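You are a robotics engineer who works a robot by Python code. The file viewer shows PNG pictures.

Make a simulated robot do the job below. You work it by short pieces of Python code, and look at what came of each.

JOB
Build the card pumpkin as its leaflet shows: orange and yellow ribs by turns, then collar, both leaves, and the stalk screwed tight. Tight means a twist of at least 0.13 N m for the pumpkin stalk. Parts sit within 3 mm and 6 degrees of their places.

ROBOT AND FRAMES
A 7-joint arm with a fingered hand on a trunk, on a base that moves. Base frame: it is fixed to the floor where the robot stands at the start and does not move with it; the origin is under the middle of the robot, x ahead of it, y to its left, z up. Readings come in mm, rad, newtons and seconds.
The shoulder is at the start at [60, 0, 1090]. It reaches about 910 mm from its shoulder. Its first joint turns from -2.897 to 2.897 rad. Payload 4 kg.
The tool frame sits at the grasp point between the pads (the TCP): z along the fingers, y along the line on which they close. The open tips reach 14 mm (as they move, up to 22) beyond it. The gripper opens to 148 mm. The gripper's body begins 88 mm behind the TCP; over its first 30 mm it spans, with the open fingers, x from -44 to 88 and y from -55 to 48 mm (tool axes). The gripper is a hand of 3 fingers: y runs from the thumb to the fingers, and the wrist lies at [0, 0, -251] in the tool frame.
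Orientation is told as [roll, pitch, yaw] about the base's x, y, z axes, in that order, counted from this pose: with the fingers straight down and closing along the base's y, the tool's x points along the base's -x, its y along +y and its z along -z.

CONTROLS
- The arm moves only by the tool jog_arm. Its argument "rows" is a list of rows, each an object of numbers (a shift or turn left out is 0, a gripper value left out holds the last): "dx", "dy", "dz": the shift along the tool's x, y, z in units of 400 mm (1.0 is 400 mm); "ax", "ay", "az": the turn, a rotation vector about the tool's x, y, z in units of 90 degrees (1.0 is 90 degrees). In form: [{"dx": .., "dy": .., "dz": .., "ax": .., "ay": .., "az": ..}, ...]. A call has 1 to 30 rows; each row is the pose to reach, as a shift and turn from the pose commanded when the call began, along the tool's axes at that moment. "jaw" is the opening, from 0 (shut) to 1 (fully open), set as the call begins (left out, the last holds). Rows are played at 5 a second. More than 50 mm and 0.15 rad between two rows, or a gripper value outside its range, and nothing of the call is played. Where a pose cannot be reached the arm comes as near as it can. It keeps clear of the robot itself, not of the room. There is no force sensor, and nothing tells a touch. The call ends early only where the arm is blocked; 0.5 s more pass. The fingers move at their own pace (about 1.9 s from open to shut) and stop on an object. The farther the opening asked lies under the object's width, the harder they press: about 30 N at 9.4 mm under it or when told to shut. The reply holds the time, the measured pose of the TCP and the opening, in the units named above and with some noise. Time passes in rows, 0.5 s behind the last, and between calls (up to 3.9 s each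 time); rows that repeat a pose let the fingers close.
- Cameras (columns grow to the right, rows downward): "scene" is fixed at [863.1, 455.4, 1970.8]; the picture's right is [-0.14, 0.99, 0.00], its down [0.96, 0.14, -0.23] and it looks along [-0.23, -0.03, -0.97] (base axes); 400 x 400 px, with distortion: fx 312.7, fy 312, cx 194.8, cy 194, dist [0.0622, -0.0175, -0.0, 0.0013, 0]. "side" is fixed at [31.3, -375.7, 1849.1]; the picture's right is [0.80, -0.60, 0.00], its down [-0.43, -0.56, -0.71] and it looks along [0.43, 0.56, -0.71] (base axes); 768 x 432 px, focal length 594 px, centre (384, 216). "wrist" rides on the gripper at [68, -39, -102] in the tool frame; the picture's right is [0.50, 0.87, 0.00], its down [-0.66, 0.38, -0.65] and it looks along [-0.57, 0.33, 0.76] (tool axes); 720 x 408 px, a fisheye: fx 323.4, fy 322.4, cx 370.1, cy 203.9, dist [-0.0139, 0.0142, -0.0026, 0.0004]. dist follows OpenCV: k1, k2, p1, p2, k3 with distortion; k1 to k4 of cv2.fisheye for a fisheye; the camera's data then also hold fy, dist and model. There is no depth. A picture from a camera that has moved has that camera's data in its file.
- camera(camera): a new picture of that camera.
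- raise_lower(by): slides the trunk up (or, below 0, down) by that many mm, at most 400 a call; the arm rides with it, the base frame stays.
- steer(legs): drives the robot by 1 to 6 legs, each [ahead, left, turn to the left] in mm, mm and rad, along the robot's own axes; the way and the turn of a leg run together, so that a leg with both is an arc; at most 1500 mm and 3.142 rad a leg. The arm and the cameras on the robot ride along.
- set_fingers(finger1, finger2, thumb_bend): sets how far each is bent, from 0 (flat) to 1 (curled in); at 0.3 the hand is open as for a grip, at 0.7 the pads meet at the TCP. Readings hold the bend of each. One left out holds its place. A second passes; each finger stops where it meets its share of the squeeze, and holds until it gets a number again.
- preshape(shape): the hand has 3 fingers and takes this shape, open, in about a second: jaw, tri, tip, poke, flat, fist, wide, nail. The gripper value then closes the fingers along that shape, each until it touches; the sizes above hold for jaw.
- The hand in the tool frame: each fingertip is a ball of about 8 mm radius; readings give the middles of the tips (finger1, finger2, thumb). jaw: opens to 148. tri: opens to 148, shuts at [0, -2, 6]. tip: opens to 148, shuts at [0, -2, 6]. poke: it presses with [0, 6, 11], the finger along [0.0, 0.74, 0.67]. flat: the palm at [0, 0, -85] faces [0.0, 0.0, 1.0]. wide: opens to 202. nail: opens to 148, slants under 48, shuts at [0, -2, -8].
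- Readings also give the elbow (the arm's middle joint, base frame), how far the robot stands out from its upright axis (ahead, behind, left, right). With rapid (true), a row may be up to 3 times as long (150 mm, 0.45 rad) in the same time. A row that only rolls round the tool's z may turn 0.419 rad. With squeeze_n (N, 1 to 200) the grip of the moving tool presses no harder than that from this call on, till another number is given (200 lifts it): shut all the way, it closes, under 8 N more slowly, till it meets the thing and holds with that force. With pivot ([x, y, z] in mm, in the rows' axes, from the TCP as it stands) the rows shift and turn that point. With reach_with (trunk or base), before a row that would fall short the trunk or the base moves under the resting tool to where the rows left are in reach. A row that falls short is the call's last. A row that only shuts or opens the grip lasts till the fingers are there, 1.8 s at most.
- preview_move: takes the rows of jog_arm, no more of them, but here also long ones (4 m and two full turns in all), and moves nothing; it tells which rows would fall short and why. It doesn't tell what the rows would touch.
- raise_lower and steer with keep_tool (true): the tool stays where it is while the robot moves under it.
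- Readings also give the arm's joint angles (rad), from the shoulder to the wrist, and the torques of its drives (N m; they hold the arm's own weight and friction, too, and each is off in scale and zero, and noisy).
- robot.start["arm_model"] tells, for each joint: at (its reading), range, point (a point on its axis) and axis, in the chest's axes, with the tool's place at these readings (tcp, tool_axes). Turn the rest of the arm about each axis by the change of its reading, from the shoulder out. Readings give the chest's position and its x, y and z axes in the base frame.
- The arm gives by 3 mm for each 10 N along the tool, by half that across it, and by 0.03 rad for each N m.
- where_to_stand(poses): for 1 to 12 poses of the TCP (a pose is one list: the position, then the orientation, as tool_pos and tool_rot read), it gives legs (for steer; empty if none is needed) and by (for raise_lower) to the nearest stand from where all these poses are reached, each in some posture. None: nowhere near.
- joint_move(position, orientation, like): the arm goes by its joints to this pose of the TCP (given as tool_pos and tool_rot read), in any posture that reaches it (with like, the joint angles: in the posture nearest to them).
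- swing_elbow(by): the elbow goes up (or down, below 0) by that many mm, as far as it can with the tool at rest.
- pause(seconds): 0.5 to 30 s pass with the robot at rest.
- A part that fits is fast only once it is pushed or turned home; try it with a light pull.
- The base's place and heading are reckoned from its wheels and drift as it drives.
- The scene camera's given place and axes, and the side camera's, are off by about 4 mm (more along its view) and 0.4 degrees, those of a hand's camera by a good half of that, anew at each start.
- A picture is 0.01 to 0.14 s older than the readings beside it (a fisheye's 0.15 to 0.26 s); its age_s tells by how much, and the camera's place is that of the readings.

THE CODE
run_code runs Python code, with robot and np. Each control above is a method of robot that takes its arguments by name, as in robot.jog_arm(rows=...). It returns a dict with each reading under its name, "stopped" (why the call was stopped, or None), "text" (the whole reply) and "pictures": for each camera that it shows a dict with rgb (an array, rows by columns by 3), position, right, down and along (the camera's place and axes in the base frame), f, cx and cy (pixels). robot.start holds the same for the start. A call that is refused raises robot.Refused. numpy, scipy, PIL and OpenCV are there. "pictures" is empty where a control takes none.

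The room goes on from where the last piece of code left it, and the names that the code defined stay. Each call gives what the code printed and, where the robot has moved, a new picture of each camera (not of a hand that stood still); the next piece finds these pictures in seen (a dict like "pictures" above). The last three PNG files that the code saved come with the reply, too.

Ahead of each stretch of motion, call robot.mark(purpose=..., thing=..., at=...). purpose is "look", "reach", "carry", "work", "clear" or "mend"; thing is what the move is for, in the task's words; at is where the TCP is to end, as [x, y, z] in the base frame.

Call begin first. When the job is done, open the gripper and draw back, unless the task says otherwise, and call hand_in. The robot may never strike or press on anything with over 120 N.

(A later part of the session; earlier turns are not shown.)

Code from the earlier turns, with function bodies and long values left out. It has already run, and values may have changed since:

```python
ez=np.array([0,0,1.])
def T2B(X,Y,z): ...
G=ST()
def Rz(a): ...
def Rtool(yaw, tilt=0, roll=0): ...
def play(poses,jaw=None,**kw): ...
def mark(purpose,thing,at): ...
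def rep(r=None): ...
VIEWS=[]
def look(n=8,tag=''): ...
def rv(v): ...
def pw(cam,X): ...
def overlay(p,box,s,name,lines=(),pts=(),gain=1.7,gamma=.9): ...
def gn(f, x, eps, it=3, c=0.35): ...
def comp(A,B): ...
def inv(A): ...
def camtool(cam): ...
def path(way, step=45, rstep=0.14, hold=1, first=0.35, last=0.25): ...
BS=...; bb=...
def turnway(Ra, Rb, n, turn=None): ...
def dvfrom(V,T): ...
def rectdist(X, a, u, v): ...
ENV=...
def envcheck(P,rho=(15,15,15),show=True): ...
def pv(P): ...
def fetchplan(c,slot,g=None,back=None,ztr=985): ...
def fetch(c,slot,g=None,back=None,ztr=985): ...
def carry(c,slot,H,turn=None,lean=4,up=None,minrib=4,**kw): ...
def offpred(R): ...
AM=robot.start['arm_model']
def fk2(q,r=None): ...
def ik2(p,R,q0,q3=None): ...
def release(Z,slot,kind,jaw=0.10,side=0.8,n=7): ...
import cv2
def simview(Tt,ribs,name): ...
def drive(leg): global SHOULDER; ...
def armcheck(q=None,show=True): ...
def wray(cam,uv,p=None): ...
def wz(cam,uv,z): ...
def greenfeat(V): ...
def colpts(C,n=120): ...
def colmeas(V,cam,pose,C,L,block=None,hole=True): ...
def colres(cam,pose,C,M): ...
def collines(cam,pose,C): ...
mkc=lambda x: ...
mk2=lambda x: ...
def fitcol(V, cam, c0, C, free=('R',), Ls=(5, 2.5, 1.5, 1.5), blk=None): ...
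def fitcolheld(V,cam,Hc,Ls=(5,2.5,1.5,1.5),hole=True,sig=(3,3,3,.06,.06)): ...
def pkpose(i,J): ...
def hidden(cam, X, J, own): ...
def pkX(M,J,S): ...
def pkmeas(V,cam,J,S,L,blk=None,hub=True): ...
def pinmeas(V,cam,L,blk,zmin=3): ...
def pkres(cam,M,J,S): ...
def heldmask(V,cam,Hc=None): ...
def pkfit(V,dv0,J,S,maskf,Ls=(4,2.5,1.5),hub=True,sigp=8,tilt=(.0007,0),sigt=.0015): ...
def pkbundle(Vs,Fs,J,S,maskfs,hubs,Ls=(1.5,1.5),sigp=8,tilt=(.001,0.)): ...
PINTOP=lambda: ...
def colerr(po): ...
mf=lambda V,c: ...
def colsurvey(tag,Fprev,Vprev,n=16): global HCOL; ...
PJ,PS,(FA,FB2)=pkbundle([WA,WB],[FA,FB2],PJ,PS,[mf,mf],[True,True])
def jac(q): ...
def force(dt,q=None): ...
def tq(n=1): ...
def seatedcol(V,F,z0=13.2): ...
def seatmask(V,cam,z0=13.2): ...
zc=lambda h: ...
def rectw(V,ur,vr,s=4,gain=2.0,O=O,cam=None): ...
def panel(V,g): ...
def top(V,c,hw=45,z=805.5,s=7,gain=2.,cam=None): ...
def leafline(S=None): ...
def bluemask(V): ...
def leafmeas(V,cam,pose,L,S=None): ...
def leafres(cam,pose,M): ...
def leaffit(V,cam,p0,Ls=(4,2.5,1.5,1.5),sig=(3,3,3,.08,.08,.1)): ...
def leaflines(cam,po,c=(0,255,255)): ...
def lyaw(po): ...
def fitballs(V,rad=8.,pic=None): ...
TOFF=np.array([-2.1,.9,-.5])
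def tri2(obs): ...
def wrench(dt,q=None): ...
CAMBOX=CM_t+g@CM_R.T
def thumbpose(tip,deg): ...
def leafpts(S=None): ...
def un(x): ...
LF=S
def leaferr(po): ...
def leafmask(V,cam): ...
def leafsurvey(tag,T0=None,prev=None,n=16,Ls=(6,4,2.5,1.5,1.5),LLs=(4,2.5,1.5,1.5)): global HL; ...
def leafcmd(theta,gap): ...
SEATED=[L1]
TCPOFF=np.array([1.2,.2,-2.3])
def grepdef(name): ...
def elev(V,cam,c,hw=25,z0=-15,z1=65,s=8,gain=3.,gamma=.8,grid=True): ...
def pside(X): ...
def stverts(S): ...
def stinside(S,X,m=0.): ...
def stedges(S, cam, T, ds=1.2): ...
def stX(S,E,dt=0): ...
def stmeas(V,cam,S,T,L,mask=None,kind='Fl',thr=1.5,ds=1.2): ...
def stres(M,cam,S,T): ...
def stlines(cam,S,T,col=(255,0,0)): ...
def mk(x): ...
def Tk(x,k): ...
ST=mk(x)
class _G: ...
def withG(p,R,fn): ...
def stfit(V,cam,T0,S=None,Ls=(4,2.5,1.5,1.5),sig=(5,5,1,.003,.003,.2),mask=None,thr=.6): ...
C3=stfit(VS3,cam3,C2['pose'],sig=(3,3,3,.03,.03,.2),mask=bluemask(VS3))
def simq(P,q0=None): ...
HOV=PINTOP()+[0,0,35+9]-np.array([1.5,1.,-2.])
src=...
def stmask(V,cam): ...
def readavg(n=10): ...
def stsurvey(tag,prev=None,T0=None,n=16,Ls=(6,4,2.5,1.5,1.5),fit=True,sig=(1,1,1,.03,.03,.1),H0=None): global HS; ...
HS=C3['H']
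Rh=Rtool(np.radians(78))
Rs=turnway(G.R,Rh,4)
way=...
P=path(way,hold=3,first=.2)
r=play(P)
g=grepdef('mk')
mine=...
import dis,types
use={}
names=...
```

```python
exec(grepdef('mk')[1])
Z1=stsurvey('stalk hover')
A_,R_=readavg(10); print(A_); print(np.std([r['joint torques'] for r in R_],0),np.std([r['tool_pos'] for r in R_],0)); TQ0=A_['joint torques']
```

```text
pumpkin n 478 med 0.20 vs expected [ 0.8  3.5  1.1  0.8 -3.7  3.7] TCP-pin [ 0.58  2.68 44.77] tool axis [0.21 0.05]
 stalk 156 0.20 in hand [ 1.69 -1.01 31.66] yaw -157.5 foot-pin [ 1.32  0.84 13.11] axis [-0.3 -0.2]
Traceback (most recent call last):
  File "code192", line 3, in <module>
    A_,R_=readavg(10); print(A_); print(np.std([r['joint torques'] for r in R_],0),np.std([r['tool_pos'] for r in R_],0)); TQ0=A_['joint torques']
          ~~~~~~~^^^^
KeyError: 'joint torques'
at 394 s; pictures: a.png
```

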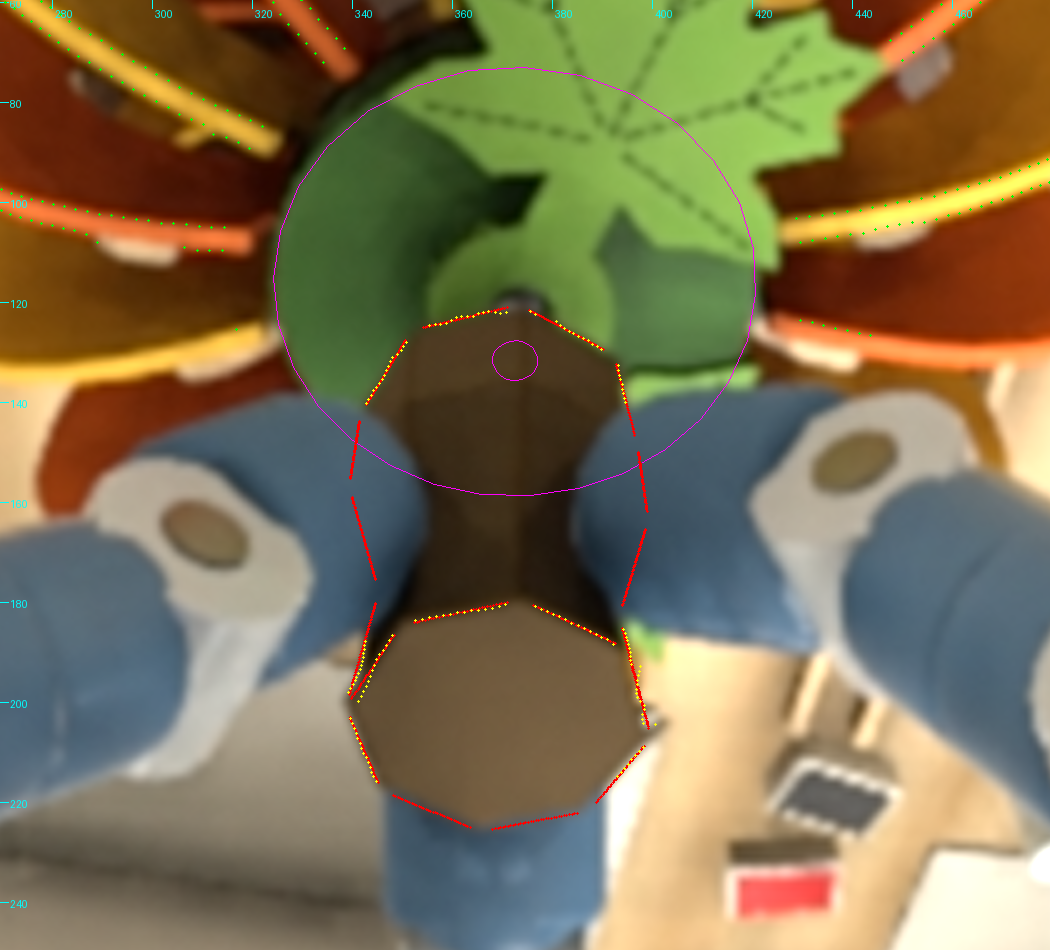

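```python
rr=robot.preview_move(rows=[{'dz':0.001}]); print([k for k in rr]); 
tgt=G.p+[-0.8,-2.4,-8]
mark('carry','stalk',tgt)
r=play(path([(tgt,G.R,0)],hold=3)); rep(r); TQ0=np.array(r['joint torques'])
Z2=stsurvey('stalk trim',prev=Z1)
```

```text
['stopped', 'text', 'every row is in reach', 'fingertips at the last pose, as now bent (base frame)', 'pictures']
t 394.6 stop None pos [868.7 280.9 994.1] err [ 1.08  4.96 -1.53] rot err(mrad) [0.41 1.96 1.64] w 19.2 bend [0.66, 0.66, 0.65] 
  tips [[14.0, 8.5, 5.2], [-14.4, 8.5, 6.3], [1.1, -16.5, 5.6]] q [0.74, 1.178, 1.073, 0.915, -0.953, 1.456, -2.742] tq [0.05, -13.68, 4.29, -3.81, 0.02, -0.06, 0.04] trunk 5.0
pumpkin n 477 med 0.20 vs expected [-1.3 -1.2 -0.2 -1.2 -0.6 -0.6] TCP-pin [-1.4  -1.02 36.45] tool axis [ 0.25 -0.02]
 stalk 136 0.26 in hand [ 1.46 -1.03 32.41] yaw -155.6 foot-pin [-0.58 -2.68  4.05] axis [-0.4  0.2]
at 395 s; pictures: scene, wrist, side, a.png
```

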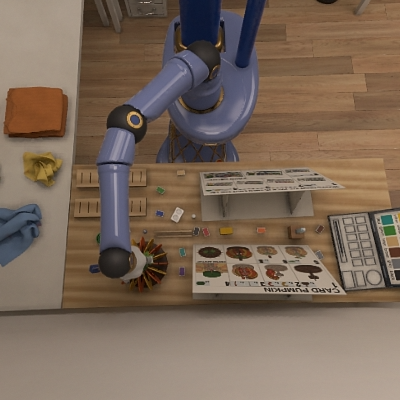

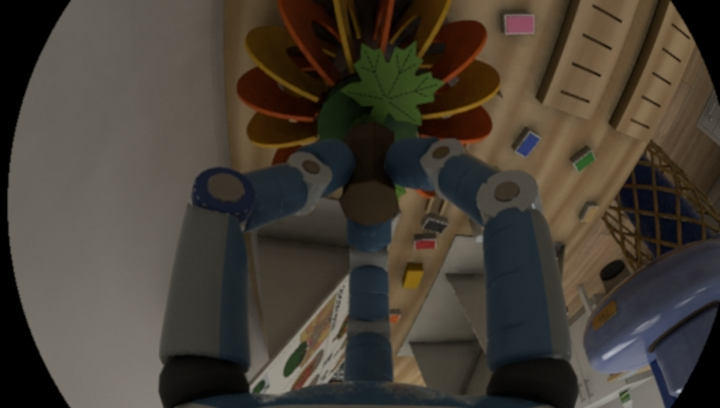

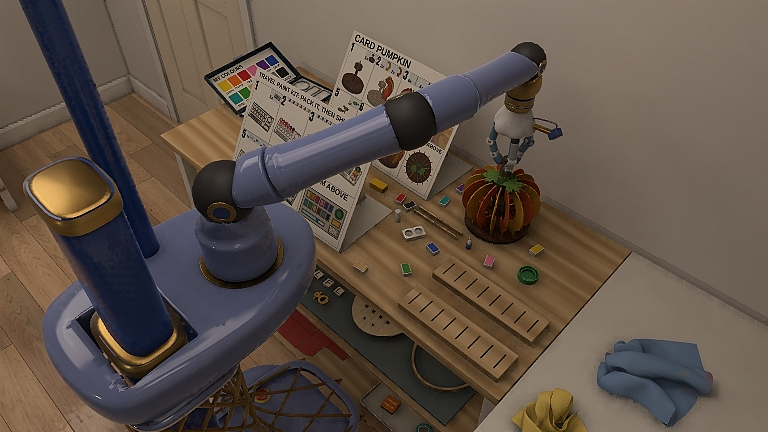

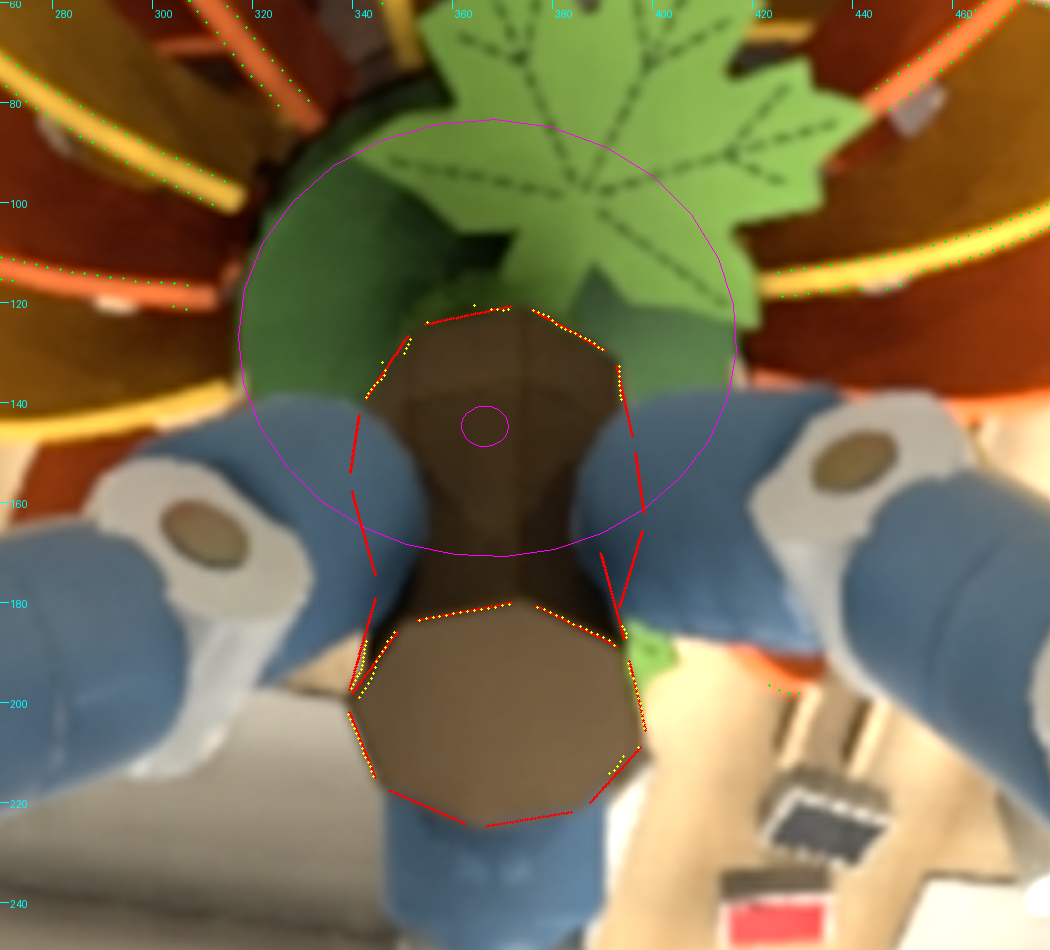

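```python
tgt=G.p+[1.2,1.2,-0.5]
mark('carry','stalk',tgt)
r=play([(tgt,G.R)]*3); rep(r); TQ1=np.array(r['joint torques'])
Z3=stsurvey('stalk trim 2',prev=Z2)
```

```text
t 395.4 stop None pos [868.8 280.8 993.2] err [-0.02  3.66 -1.93] rot err(mrad) [0.41 1.96 1.64] w 19.2 bend [0.66, 0.66, 0.65] 
  tips [[14.0, 8.5, 5.2], [-14.4, 8.5, 6.3], [1.1, -16.5, 5.6]] q [0.735, 1.183, 1.072, 0.906, -0.955, 1.457, -2.745] tq [-0.3, -13.7, 3.99, -3.45, 0.01, -0.07, 0.07] trunk 5.0
pumpkin n 483 med 0.21 vs expected [-0.1 -1.5  0.1  1.5 -0.4  0.2] TCP-pin [-0.32 -1.14 36.14] tool axis [0.27 0.06]
 stalk 135 0.21 in hand [ 1.62 -1.12 32.19] yaw -156.3 foot-pin [ 0.57 -2.93  3.95] axis [-0.5  0.2]
at 395 s; pictures: scene, wrist, side, a.png
```

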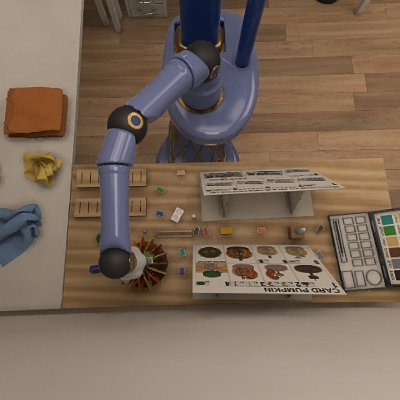

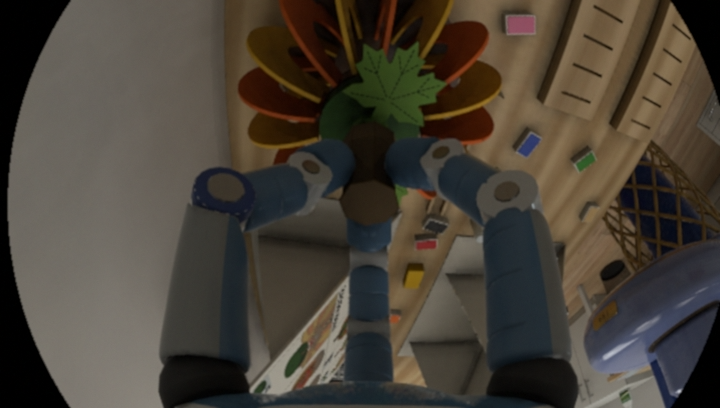

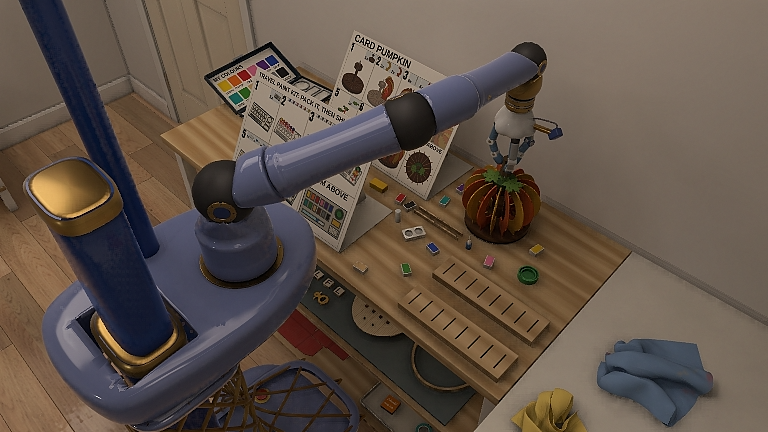

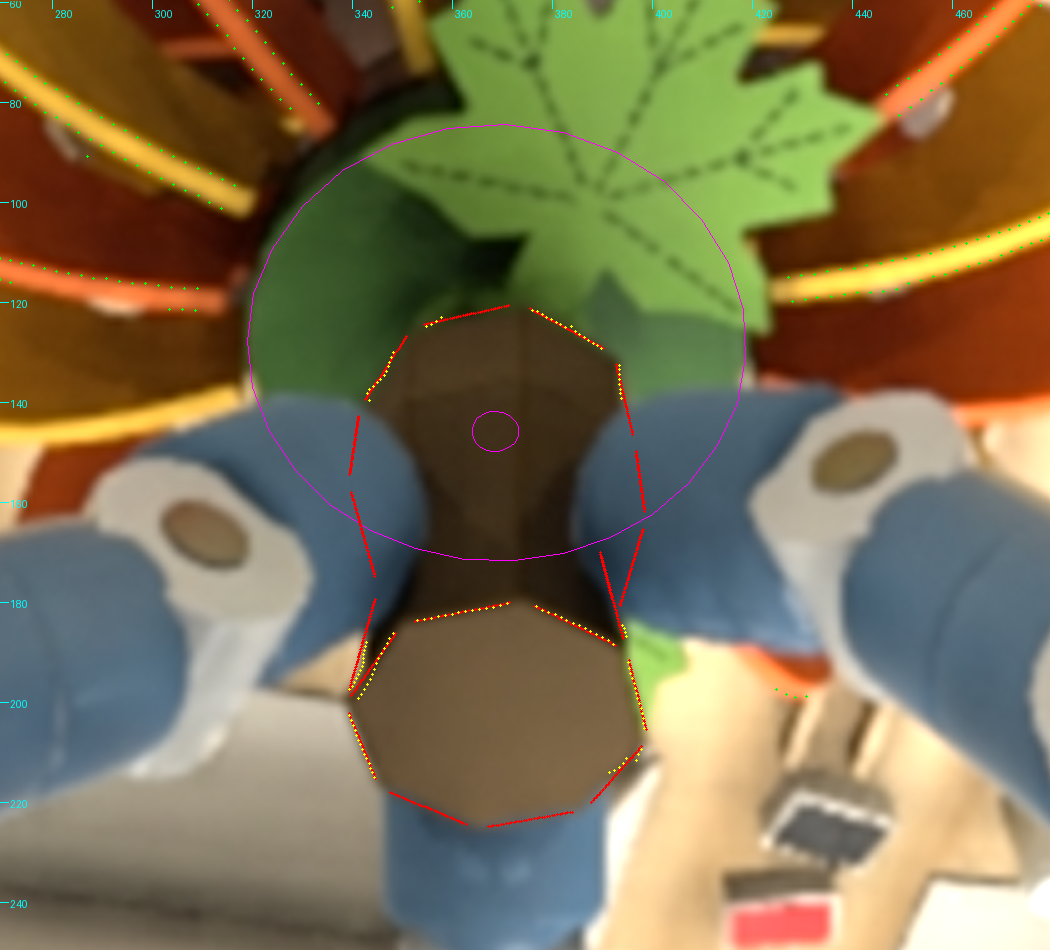

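```python
p0=G.p+[0.1,1.3,0]; tgt=p0+[0,0,-3.5]
mark('carry','stalk',tgt)
r=play([(p0+[0,0,-.3],G.R),(p0+[0,0,-1],G.R),(p0+[0,0,-2.2],G.R)]+[(tgt,G.R)]*3); rep(r); TQ2=np.array(r['joint torques']); print(force(TQ2-TQ0),force(TQ2-TQ1))
Z4=stsurvey('stalk on pin',prev=Z3)
```

```text
t 396.7 stop None pos [869.8 281.1 988.9] err [ 0.88  2.66 -2.73] rot err(mrad) [0.41 1.96 1.64] w 18.8 bend [0.66, 0.65, 0.65] 
  tips [[14.0, 8.5, 5.2], [-14.2, 8.1, 5.6], [1.1, -16.5, 5.6]] q [0.73, 1.189, 1.066, 0.902, -0.956, 1.452, -2.745] tq [-0.4, -13.62, 4.31, -3.36, 0.19, -0.17, 0.03] trunk 5.0
(array([-0.22, -0.7 ,  0.54]), array([ 0.  , -0.28, -0.14,  0.21,  0.01, -0.02, -0.01])) (array([-0.2 , -0.52, -0.07]), array([ 0.24,  0.1 ,  0.1 ,  0.01,  0.06, -0.03, -0.04]))
pumpkin n 470 med 0.20 vs expected [ 1.  -0.4 -0.6 -1.  -0.1 -0.7] TCP-pin [ 0.85 -0.35 31.92] tool axis [0.27 0.  ]
 stalk 135 0.25 in hand [ 1.4  -0.11 33.16] yaw -157.2 foot-pin [ 0.82 -1.74 -1.24] axis [0.5 1.1]
at 397 s; pictures: scene, wrist, side, a.png
```

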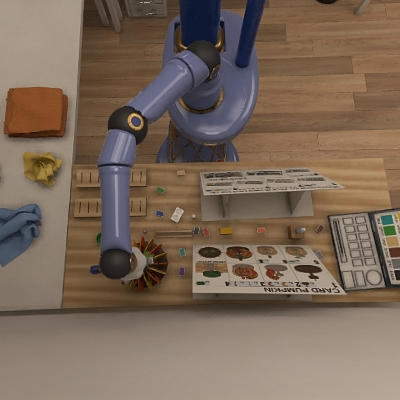

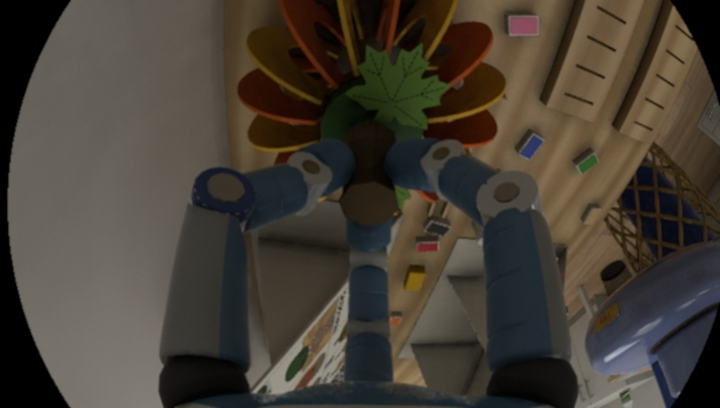

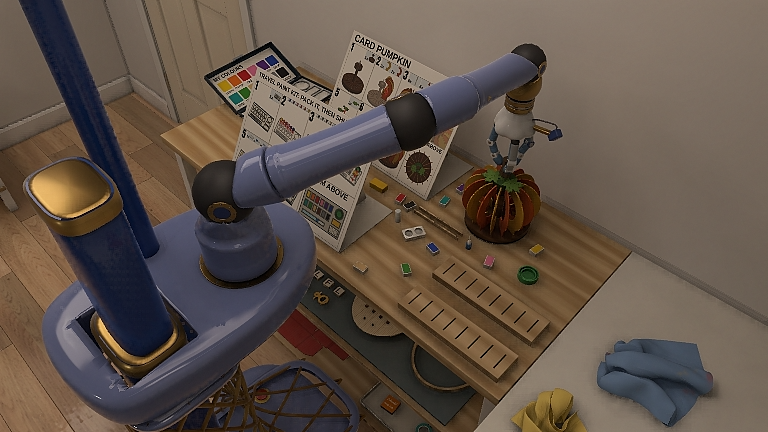

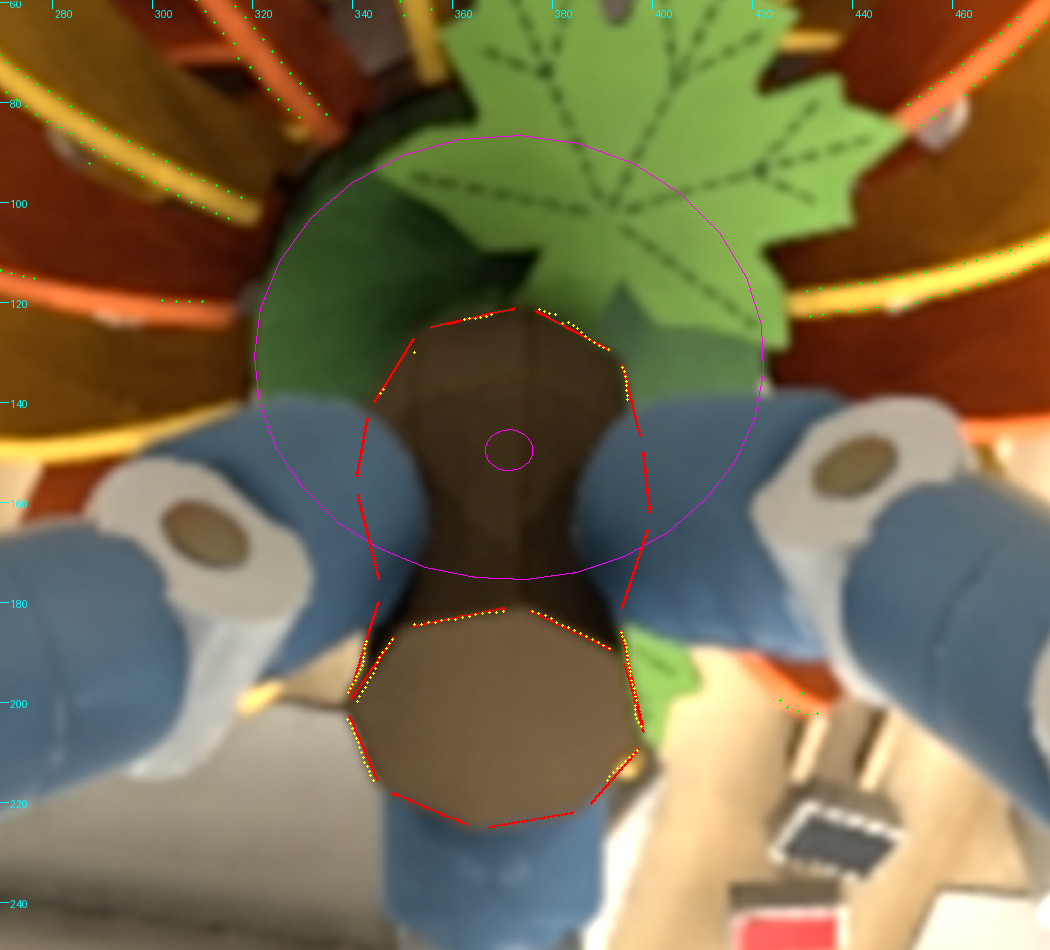

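```python
p0=G.p+[-0.6,0.3,0]; tgt=p0+[0,0,-2.5]
mark('carry','stalk',tgt)
r=play([(p0+[0,0,-.8],G.R),(p0+[0,0,-1.8],G.R)]+[(tgt,G.R)]*3); rep(r); TQ3=np.array(r['joint torques']); print(force(TQ3-TQ0),force(TQ3-TQ2))
Z5=stsurvey('stalk on pin 2',prev=Z4)
```

```text
t 397.8 stop None pos [870.  281.2 987.6] err [ 1.68  2.46 -1.53] rot err(mrad) [0.41 1.96 1.64] w 19.0 bend [0.66, 0.65, 0.65] 
  tips [[14.3, 8.9, 4.8], [-14.2, 8.1, 5.6], [1.1, -16.5, 5.6]] q [0.733, 1.19, 1.065, 0.908, -0.956, 1.445, -2.744] tq [-1.6, -13.42, 5.05, -3.05, 0.79, -0.61, 0.02] trunk 5.0
(array([-1.42, -2.87,  0.89]), array([ 0.26, -0.31, -0.23,  0.11,  0.14, -0.06, -0.02])) (array([-1.2 , -2.17,  0.36]), array([ 0.25, -0.03, -0.09, -0.1 ,  0.13, -0.04, -0.01]))
pumpkin n 462 med 0.21 vs expected [ 0.3 -1.4 -0.5  0.4  1.3 -1.8] TCP-pin [ 0.53 -1.35 29.  ] tool axis [0.2  0.02]
 stalk 121 0.20 in hand [ 1.42 -0.84 32.55] yaw -155.5 foot-pin [ 1.15 -2.91 -3.55] axis [-0.5  0.1]
at 398 s; pictures: scene, wrist, side, a.png
```

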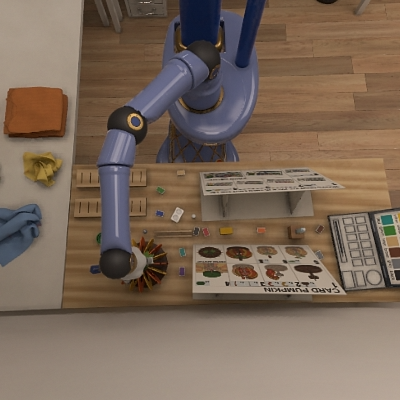

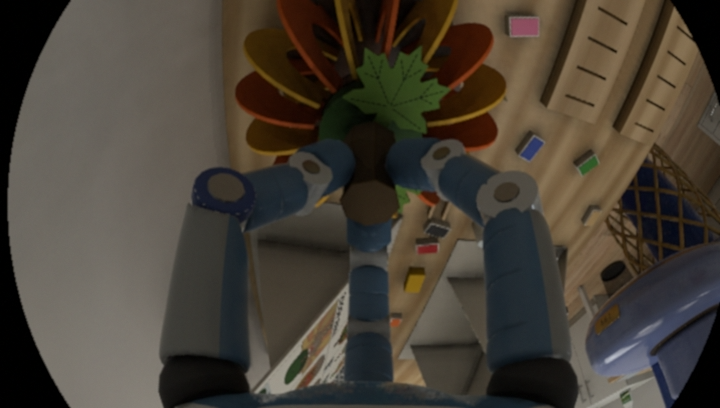

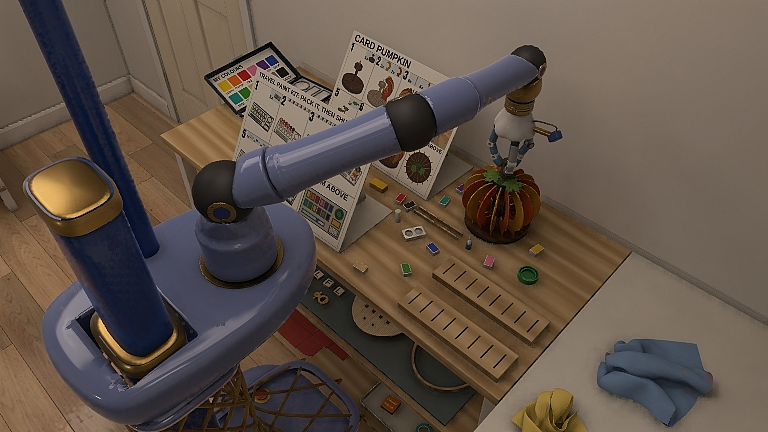

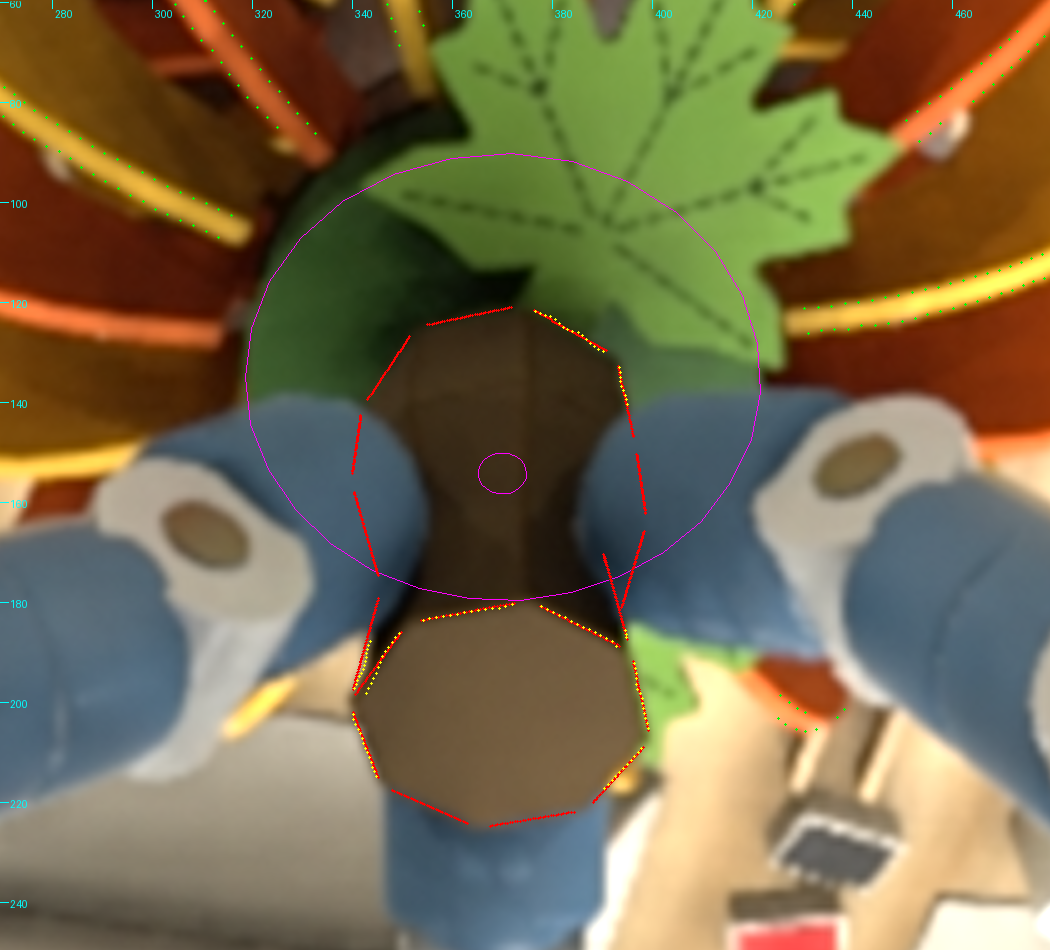

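```python
def yawof(R): return np.degrees(np.arctan2(-R[1,0],-R[0,0]))
def screw(deg,dp,hold=3,early=(0,0,0),rstep=.14,ease=True):
    # clockwise seen from above; dp runs with the turn, 'early' is taken up in the first rows
    p0,R0_=G.p.copy(),G.R.copy(); a=np.radians(deg)
    for N in range(1,200):
        k=np.arange(N); v=np.minimum(1,np.minimum(.4+.35*k,.3+.35*(N-1-k))) if ease else np.ones(N)
        if v.sum()*rstep>=abs(a): break
    t=np.cumsum(v)/v.sum(); P=[(p0+np.array(dp)*s+np.array(early)*min(1,(i+1)/2),Rz(-a*s)@R0_) for i,s in enumerate(t)]
    return P+P[-1:]*hold
LOG=[]
def logit(r,Z): 
    F,res=force(np.array(r['joint torques'])-TQ0); LOG.append(dict(yaw=yawof(G.R),cmd=G.p.copy(),rel=Z['tcp']-PINTOP(),tq=np.array(r['joint torques']),q=np.array(r['joint angles']),Z=Z,pos=np.array(r['tool_pos'])))
    print('F',F.round(1),'res',res)
P=screw(90,(0,0,-.6),early=(-.4,-.8,-.8)); mark('work','stalk',P[-1][0])
r=play(P); rep(r); Z6=stsurvey('stalk turn 90',prev=Z5); logit(r,Z6)
```

```text
t 401.3 stop None pos [868.7 280.8 985.8] err [ 0.78  2.86 -1.93] rot err(mrad) [ 6.08 -0.27  0.44] w 19.7 bend [0.66, 0.66, 0.64] 
  tips [[13.4, 7.5, 4.8], [-14.3, 8.1, 6.3], [1.1, -16.5, 5.6]] q [0.691, 1.121, 0.88, 0.922, -0.78, 1.374, -1.223] tq [0.01, -13.17, 3.18, -4.29, -0.17, -0.21, 0.02] trunk 5.0
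pumpkin n 414 med 0.13 vs expected [ 2.4  2.7  0.4  5.2  0.8 -2.3] TCP-pin [-0.35 -0.48 28.06] tool axis [-0.02  0.1 ]
 stalk 140 0.15 in hand [ 1.49 -0.93 32.18] yaw -157.2 foot-pin [-2.03 -1.01 -4.12] axis [-0.2  0.1]
F [-0.8  0.8  1.5] res [-0.44 -0.2  -0.61 -0.46  0.04  0.03 -0.02]
at 401 s; pictures: scene, wrist, side, a.png
```

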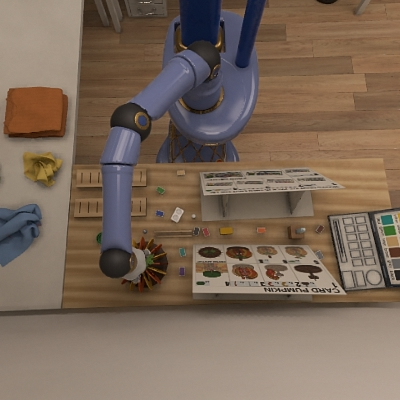

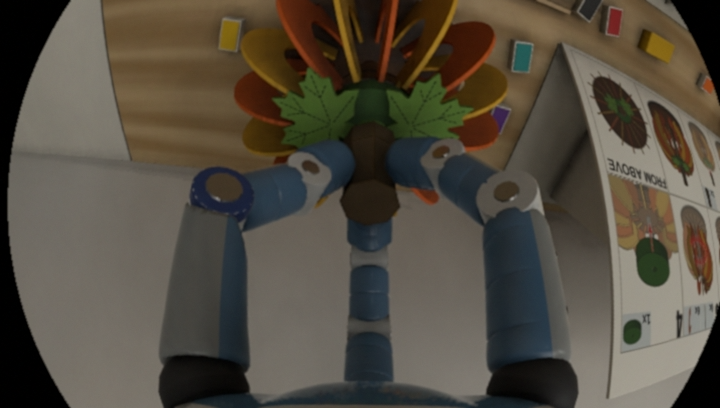

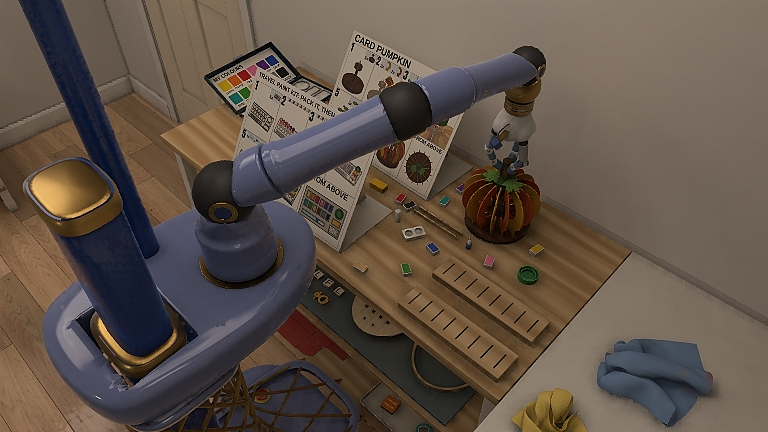

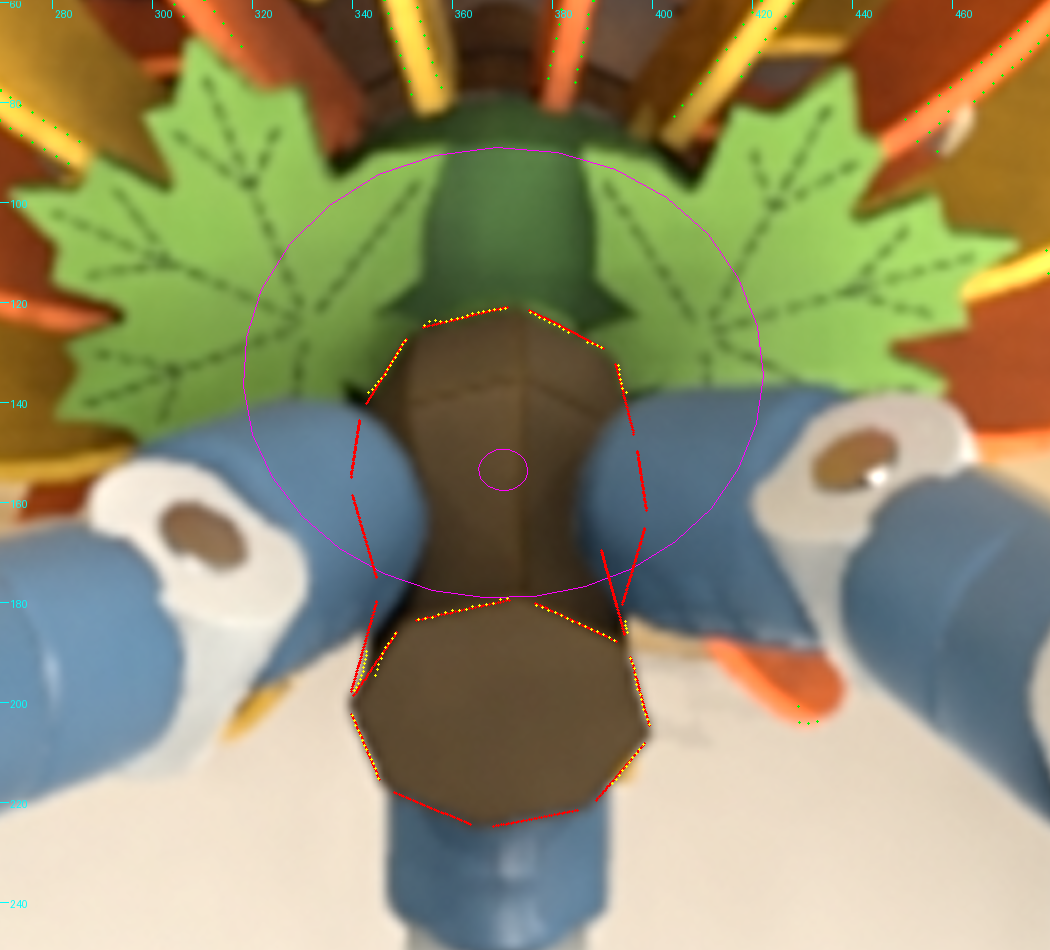

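```python
src='''
def greg(q):
    pts=np.array(AM['point'],float); axs=np.array(AM['axis'],float); R=np.eye(3); t=np.zeros(3); J=[]; A=[]; Rl=[]
    for i in range(7):
        a=R@axs[i]; a/=np.linalg.norm(a); p=R@pts[i]+t; J.append(p/1000); A.append(a); Q=rv(a*(q[i]-AM['at'][i])); R=Q@R; t=Q@(t-p)+p; Rl.append(R)
    Y=np.zeros((7,28)); g=np.array([0,0,9.81])
    for l in range(7):
        for i in range(l+1):
            Y[i,4*l]=A[i]@np.cross(J[l]-J[i],g)
            for k in range(3): Y[i,4*l+1+k]=A[i]@np.cross(Rl[l][:,k],g)
    return Y
'''
open('lib46.py','w').write(src); exec(src)
bad=('in ','down','press','on pin','touch','push','shut','turn','gripped','seated x')
use=[V for V in VIEWS if 'r' in V and 'joint torques' in V['r'] and not any(b in V['tag'] for b in bad)]
Yq=np.array([greg(V['r']['joint angles']) for V in use]); Tq=np.array([V['r']['joint torques'] for V in use]); print(len(use))
sc=np.ones(7); wq=1/np.array([.2,.25,.2,.2,.06,.06,.03]); keep=np.ones(len(use),bool)
for it in range(8):
    A_=np.concatenate([Yq*sc[None,:,None],np.broadcast_to(np.eye(7),(len(use),7,7))],2)[keep]*wq[None,:,None]
    A2=np.vstack([A_.reshape(-1,35),np.c_[np.eye(28)*1.,np.zeros((28,7))]]); th=np.linalg.lstsq(A2,np.r_[(Tq[keep]*wq).ravel(),np.zeros(28)],rcond=None)[0]
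    g0=Yq@th[:28]; res=Tq-g0*sc-th[28:]
    for i in (2,3): sc[i]=((g0[keep,i]*(Tq[keep,i]-th[28+i])).sum()+5)/((g0[keep,i]**2).sum()+5)
    keep=np.abs(res*wq).max(1)<3.5
print(keep.sum(),res[keep].std(0).round(3),sc.round(3),th[28:].round(3))
GTH,GSC=th,sc
def ext(r):
    q=np.array(r['joint angles']); dt=np.array(r['joint torques'])-(greg(q)@GTH[:28])*GSC-GTH[28:]; F,res=force(dt,q); return F.round(1),res
for V in VIEWS[-14:]: print(V['tag'],*ext(V['r']))
```

```text
116
109 [0.18 0.27 0.14 0.19 0.04 0.05 0.03] [1.   1.   0.99 1.03 1.   1.   1.  ] [-0.19  1.34  0.   -0.24  0.02  0.06  0.05]
leaf2 hover [-0.2  0.2  0.5] [-0.02  0.11  0.   -0.11 -0.01  0.01 -0.01]
leaf2 trim [0.1 0.2 0.1] [ 0.13  0.05  0.05 -0.05  0.04  0.   -0.  ]
leaf2 on pin [0.  0.4 0.1] [-0.01  0.08  0.19 -0.05 -0.07  0.01  0.01]
leaf2 released [0.1 0.1 0.4] [ 0.09  0.09 -0.01 -0.1   0.04  0.01 -0.02]
stalk pre [ 0.  -0.2  0.3] [-0.12 -0.43 -0.14  0.23 -0.03 -0.02  0.03]
stalk low [ 0.1  0.1 -0.5] [ 0.19 -0.33  0.01  0.52 -0.04 -0.07  0.03]
stalk gripped [ 0.2  0.  -0.5] [-0.04 -0.22 -0.05  0.2  -0.03 -0.02 -0.01]
stalk hover [-0.2  0.1 -0.3] [ 0.22 -0.18  0.11  0.46  0.01 -0.04  0.04]
stalk hover [-0.2  0.1 -0.3] [ 0.22 -0.18  0.11  0.46  0.01 -0.04  0.04]
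stalk trim [ 0.1  0.1 -0.4] [ 0.16  0.22  0.14 -0.11  0.04 -0.01 -0.01]
stalk trim 2 [ 0.1 -0.1  0.2] [-0.07 -0.13 -0.07  0.08 -0.02  0.    0.02]
stalk on pin [-0.2 -0.6  0.2] [ 0.18 -0.    0.05  0.08  0.05 -0.02 -0.02]
stalk on pin 2 [-1.3 -2.8  0.5] [ 0.43 -0.05 -0.06 -0.02  0.17 -0.07 -0.03]
stalk turn 90 [-0.9  0.5  1.3] [-0.02  0.01  0.05  0.05 -0.03  0.   -0.03]
at 401 s; pictures: none, as the robot has not moved
```

```python
def logit(r,Z): 
    F,res=ext(r); LOG.append(dict(yaw=yawof(G.R),cmd=G.p.copy(),rel=Z['tcp']-PINTOP(),tq=np.array(r['joint torques']),q=np.array(r['joint angles']),Z=Z,pos=np.array(r['tool_pos'])))
    print('F',F.round(1),'res',res)
P=screw(120,(0,0,-1.2),early=(-.15,.1,0)); mark('work','stalk',P[-1][0])
r=play(P); rep(r); Z7=stsurvey('stalk turn 210',prev=Z6); logit(r,Z7)
```

```text
t 405.4 stop None pos [869.  281.  985.4] err [ 1.23  2.96 -1.13] rot err(mrad) [ 5.88 -3.93  3.84] w 19.4 bend [0.66, 0.66, 0.64] 
  tips [[14.3, 8.0, 6.0], [-14.3, 8.1, 6.3], [1.1, -16.5, 5.6]] q [0.567, 1.026, 0.52, 0.929, -0.454, 1.278, 0.745] tq [1.44, -12.94, 0.98, -5.09, -0.77, 0.52, 0.06] trunk 5.0
pumpkin n 482 med 0.19 vs expected [ 1.7  3.   1.8  7.9 -3.   5.9] TCP-pin [ 0.26  0.48 28.  ] tool axis [0.27 0.42]
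 stalk 140 0.22 in hand [ 1.66 -0.95 32.03] yaw -159.0 foot-pin [ 0.83  2.58 -4.02] axis [-0.4  0.1]
F [2.  2.7 1. ] res [-0.26  0.31  0.38 -0.12 -0.21  0.05  0.01]
at 405 s; pictures: scene, wrist, side, a.png
```

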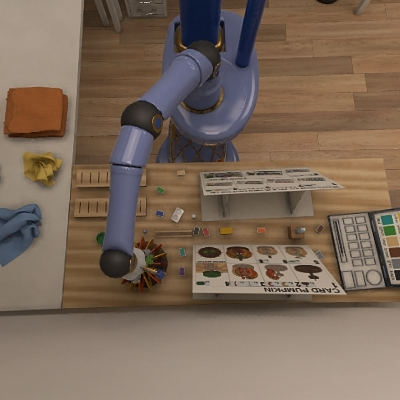

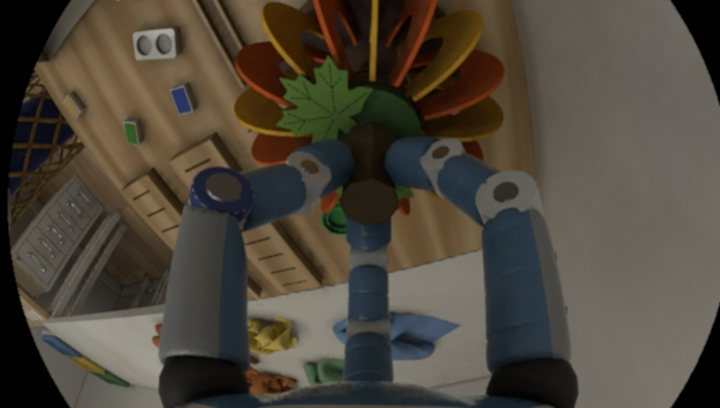

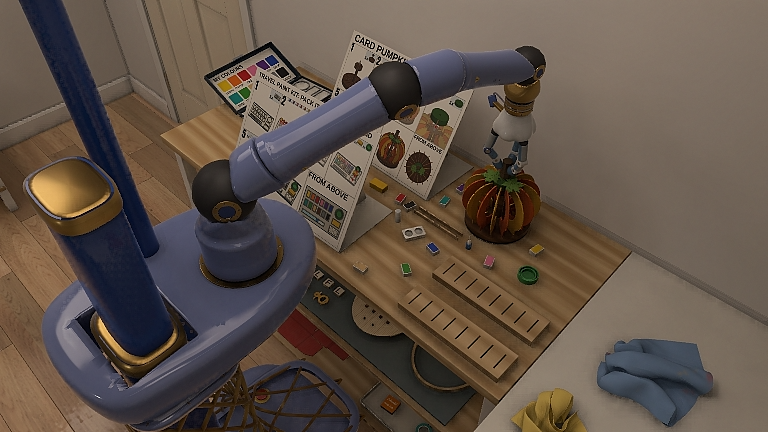

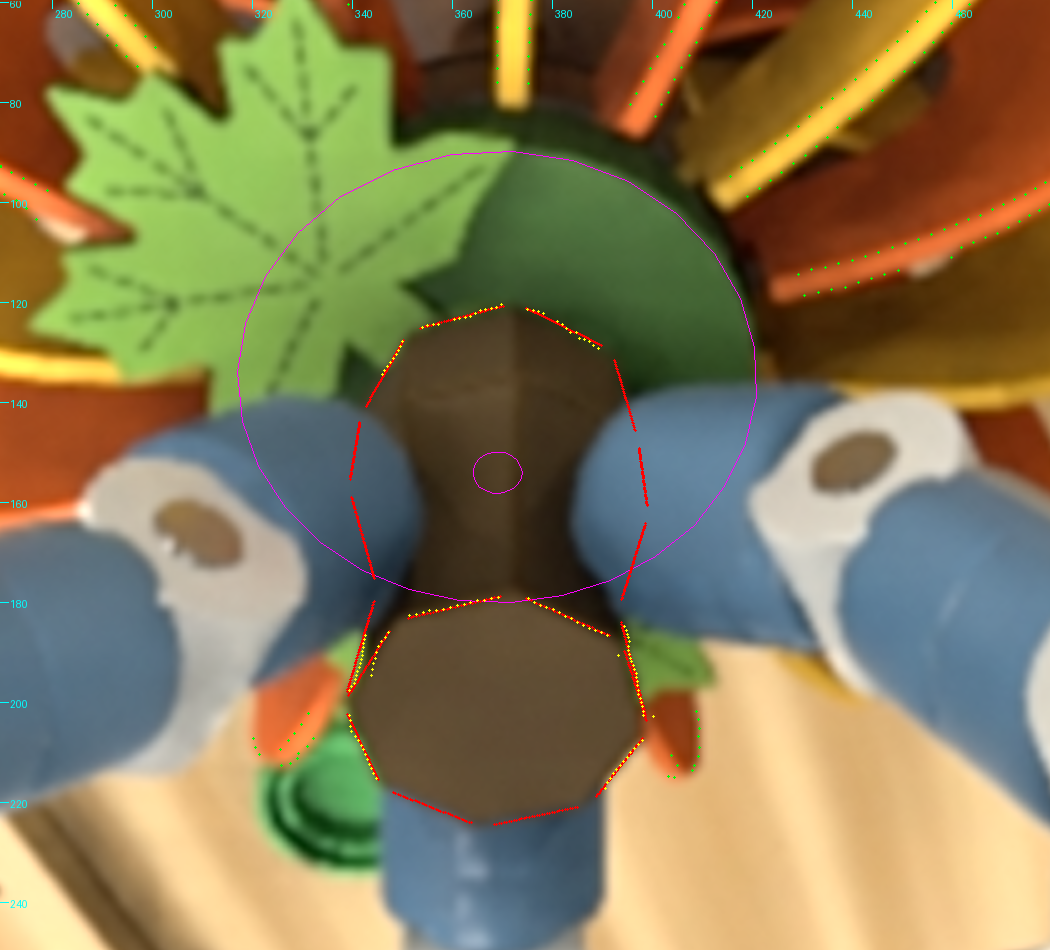

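```python
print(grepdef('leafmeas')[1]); print(LF)
def leafpair(Z,init,show=True):
    V=Z['V']; cam=Z['F']['cam']; out=[]; lines=[]; pts=[]
    T=comp(camtool(cam),HS); uv=pw(cam,T[0]+stverts(ST).reshape(-1,3)@T[1].T); m=np.zeros((816,1440),np.uint8)
    if Z.get('C') is not None: T=Z['C']['pose']; uv=pw(cam,T[0]+stverts(ST).reshape(-1,3)@T[1].T)
    cv2.fillConvexPoly(m,cv2.convexHull(np.round((uv+.5)*2-.5).astype(np.int32)),255); m=cv2.dilate(m,np.ones((11,11),np.uint8))
    for i,p0 in enumerate(init):
        p0=(np.r_[PINTOP()[:2],p0[0][2]],p0[1])
        x=np.zeros(6); f=lambda x:(p0[0]+x[:3],rv(x[3:])@p0[1])
        for L in (4,2.5,1.5,1.5):
            M=leafmeas(V,cam,f(x),L); k=mk(m,M['m'])==0; M={a:(b[k] if hasattr(b,'__len__') and len(b)==len(k) else b) for a,b in M.items()}
            if k.sum()<25: break
            x,Cv=gn(lambda x:(leafres(cam,f(x),M),x/np.array([.4,.4,1.5,.08,.08,.15])),x,1e-4,3,c=.35 if L<2.6 else 1.5)
        if k.sum()<60: out.append(init[i]); print('  leaf',i+1,'hidden'); continue
        po=f(x); d=leafres(cam,po,M); e=leaferr(po); out.append(po)
        print('  leaf',i+1,len(d),'%.2f'%np.median(np.abs(d)),'ring',e[0].round(1),'tilt',e[1].round(1),'%.1f'%np.hypot(*e[1]),'theta %.1f'%e[2]); lines+=leaflines(cam,po); pts.append((M['m'],(255,255,0)))
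    if show: overlay(V,(250,40,490,260),5,'b.png',lines,pts,gain=2.2)
    return out
for Z in (Z1,Z3,Z5,Z7,Z6): print(Z['V']['tag']); LP=leafpair(Z,SEATED)
```

```text
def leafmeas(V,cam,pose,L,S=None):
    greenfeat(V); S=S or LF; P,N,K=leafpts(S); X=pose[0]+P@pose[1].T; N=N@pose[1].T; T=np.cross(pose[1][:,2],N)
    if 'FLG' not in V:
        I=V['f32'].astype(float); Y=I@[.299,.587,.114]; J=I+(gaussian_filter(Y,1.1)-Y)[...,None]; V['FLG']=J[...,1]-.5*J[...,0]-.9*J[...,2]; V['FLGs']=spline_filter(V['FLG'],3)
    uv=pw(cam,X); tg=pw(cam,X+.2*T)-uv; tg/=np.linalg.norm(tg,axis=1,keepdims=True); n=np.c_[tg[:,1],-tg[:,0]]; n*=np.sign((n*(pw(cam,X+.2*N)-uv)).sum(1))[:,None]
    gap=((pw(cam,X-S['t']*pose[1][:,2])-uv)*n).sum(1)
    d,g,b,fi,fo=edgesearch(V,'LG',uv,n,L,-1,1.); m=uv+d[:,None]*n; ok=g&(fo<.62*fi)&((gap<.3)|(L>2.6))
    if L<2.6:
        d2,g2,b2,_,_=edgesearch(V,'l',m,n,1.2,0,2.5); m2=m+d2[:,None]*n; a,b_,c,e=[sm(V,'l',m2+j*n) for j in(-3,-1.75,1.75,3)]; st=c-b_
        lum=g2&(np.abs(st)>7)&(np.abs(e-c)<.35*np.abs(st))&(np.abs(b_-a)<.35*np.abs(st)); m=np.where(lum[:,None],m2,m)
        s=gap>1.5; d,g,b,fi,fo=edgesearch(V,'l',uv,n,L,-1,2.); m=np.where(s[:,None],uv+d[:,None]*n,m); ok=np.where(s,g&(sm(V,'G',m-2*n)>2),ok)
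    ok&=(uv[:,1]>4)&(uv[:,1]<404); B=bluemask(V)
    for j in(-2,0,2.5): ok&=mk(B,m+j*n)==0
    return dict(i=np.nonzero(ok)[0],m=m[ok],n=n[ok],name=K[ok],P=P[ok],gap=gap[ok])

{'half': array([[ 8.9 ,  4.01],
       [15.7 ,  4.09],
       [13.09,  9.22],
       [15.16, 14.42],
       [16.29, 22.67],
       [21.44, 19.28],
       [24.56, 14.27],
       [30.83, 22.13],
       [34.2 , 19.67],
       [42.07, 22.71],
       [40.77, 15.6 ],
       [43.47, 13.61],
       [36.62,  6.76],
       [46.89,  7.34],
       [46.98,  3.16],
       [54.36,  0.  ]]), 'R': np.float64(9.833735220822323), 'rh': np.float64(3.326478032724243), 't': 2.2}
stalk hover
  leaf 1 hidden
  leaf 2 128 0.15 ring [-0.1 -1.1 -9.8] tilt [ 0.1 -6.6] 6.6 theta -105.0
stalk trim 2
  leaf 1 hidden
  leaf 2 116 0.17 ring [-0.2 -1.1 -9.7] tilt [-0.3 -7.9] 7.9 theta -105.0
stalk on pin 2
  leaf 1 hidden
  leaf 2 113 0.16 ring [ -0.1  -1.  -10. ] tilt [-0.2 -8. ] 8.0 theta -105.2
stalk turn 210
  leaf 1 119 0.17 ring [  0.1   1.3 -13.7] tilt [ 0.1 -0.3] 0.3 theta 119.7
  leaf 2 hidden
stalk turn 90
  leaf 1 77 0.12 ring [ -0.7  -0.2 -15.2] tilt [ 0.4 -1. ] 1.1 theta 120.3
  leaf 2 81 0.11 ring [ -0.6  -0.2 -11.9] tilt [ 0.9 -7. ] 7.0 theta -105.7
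at 405 s; pictures: b.png
```

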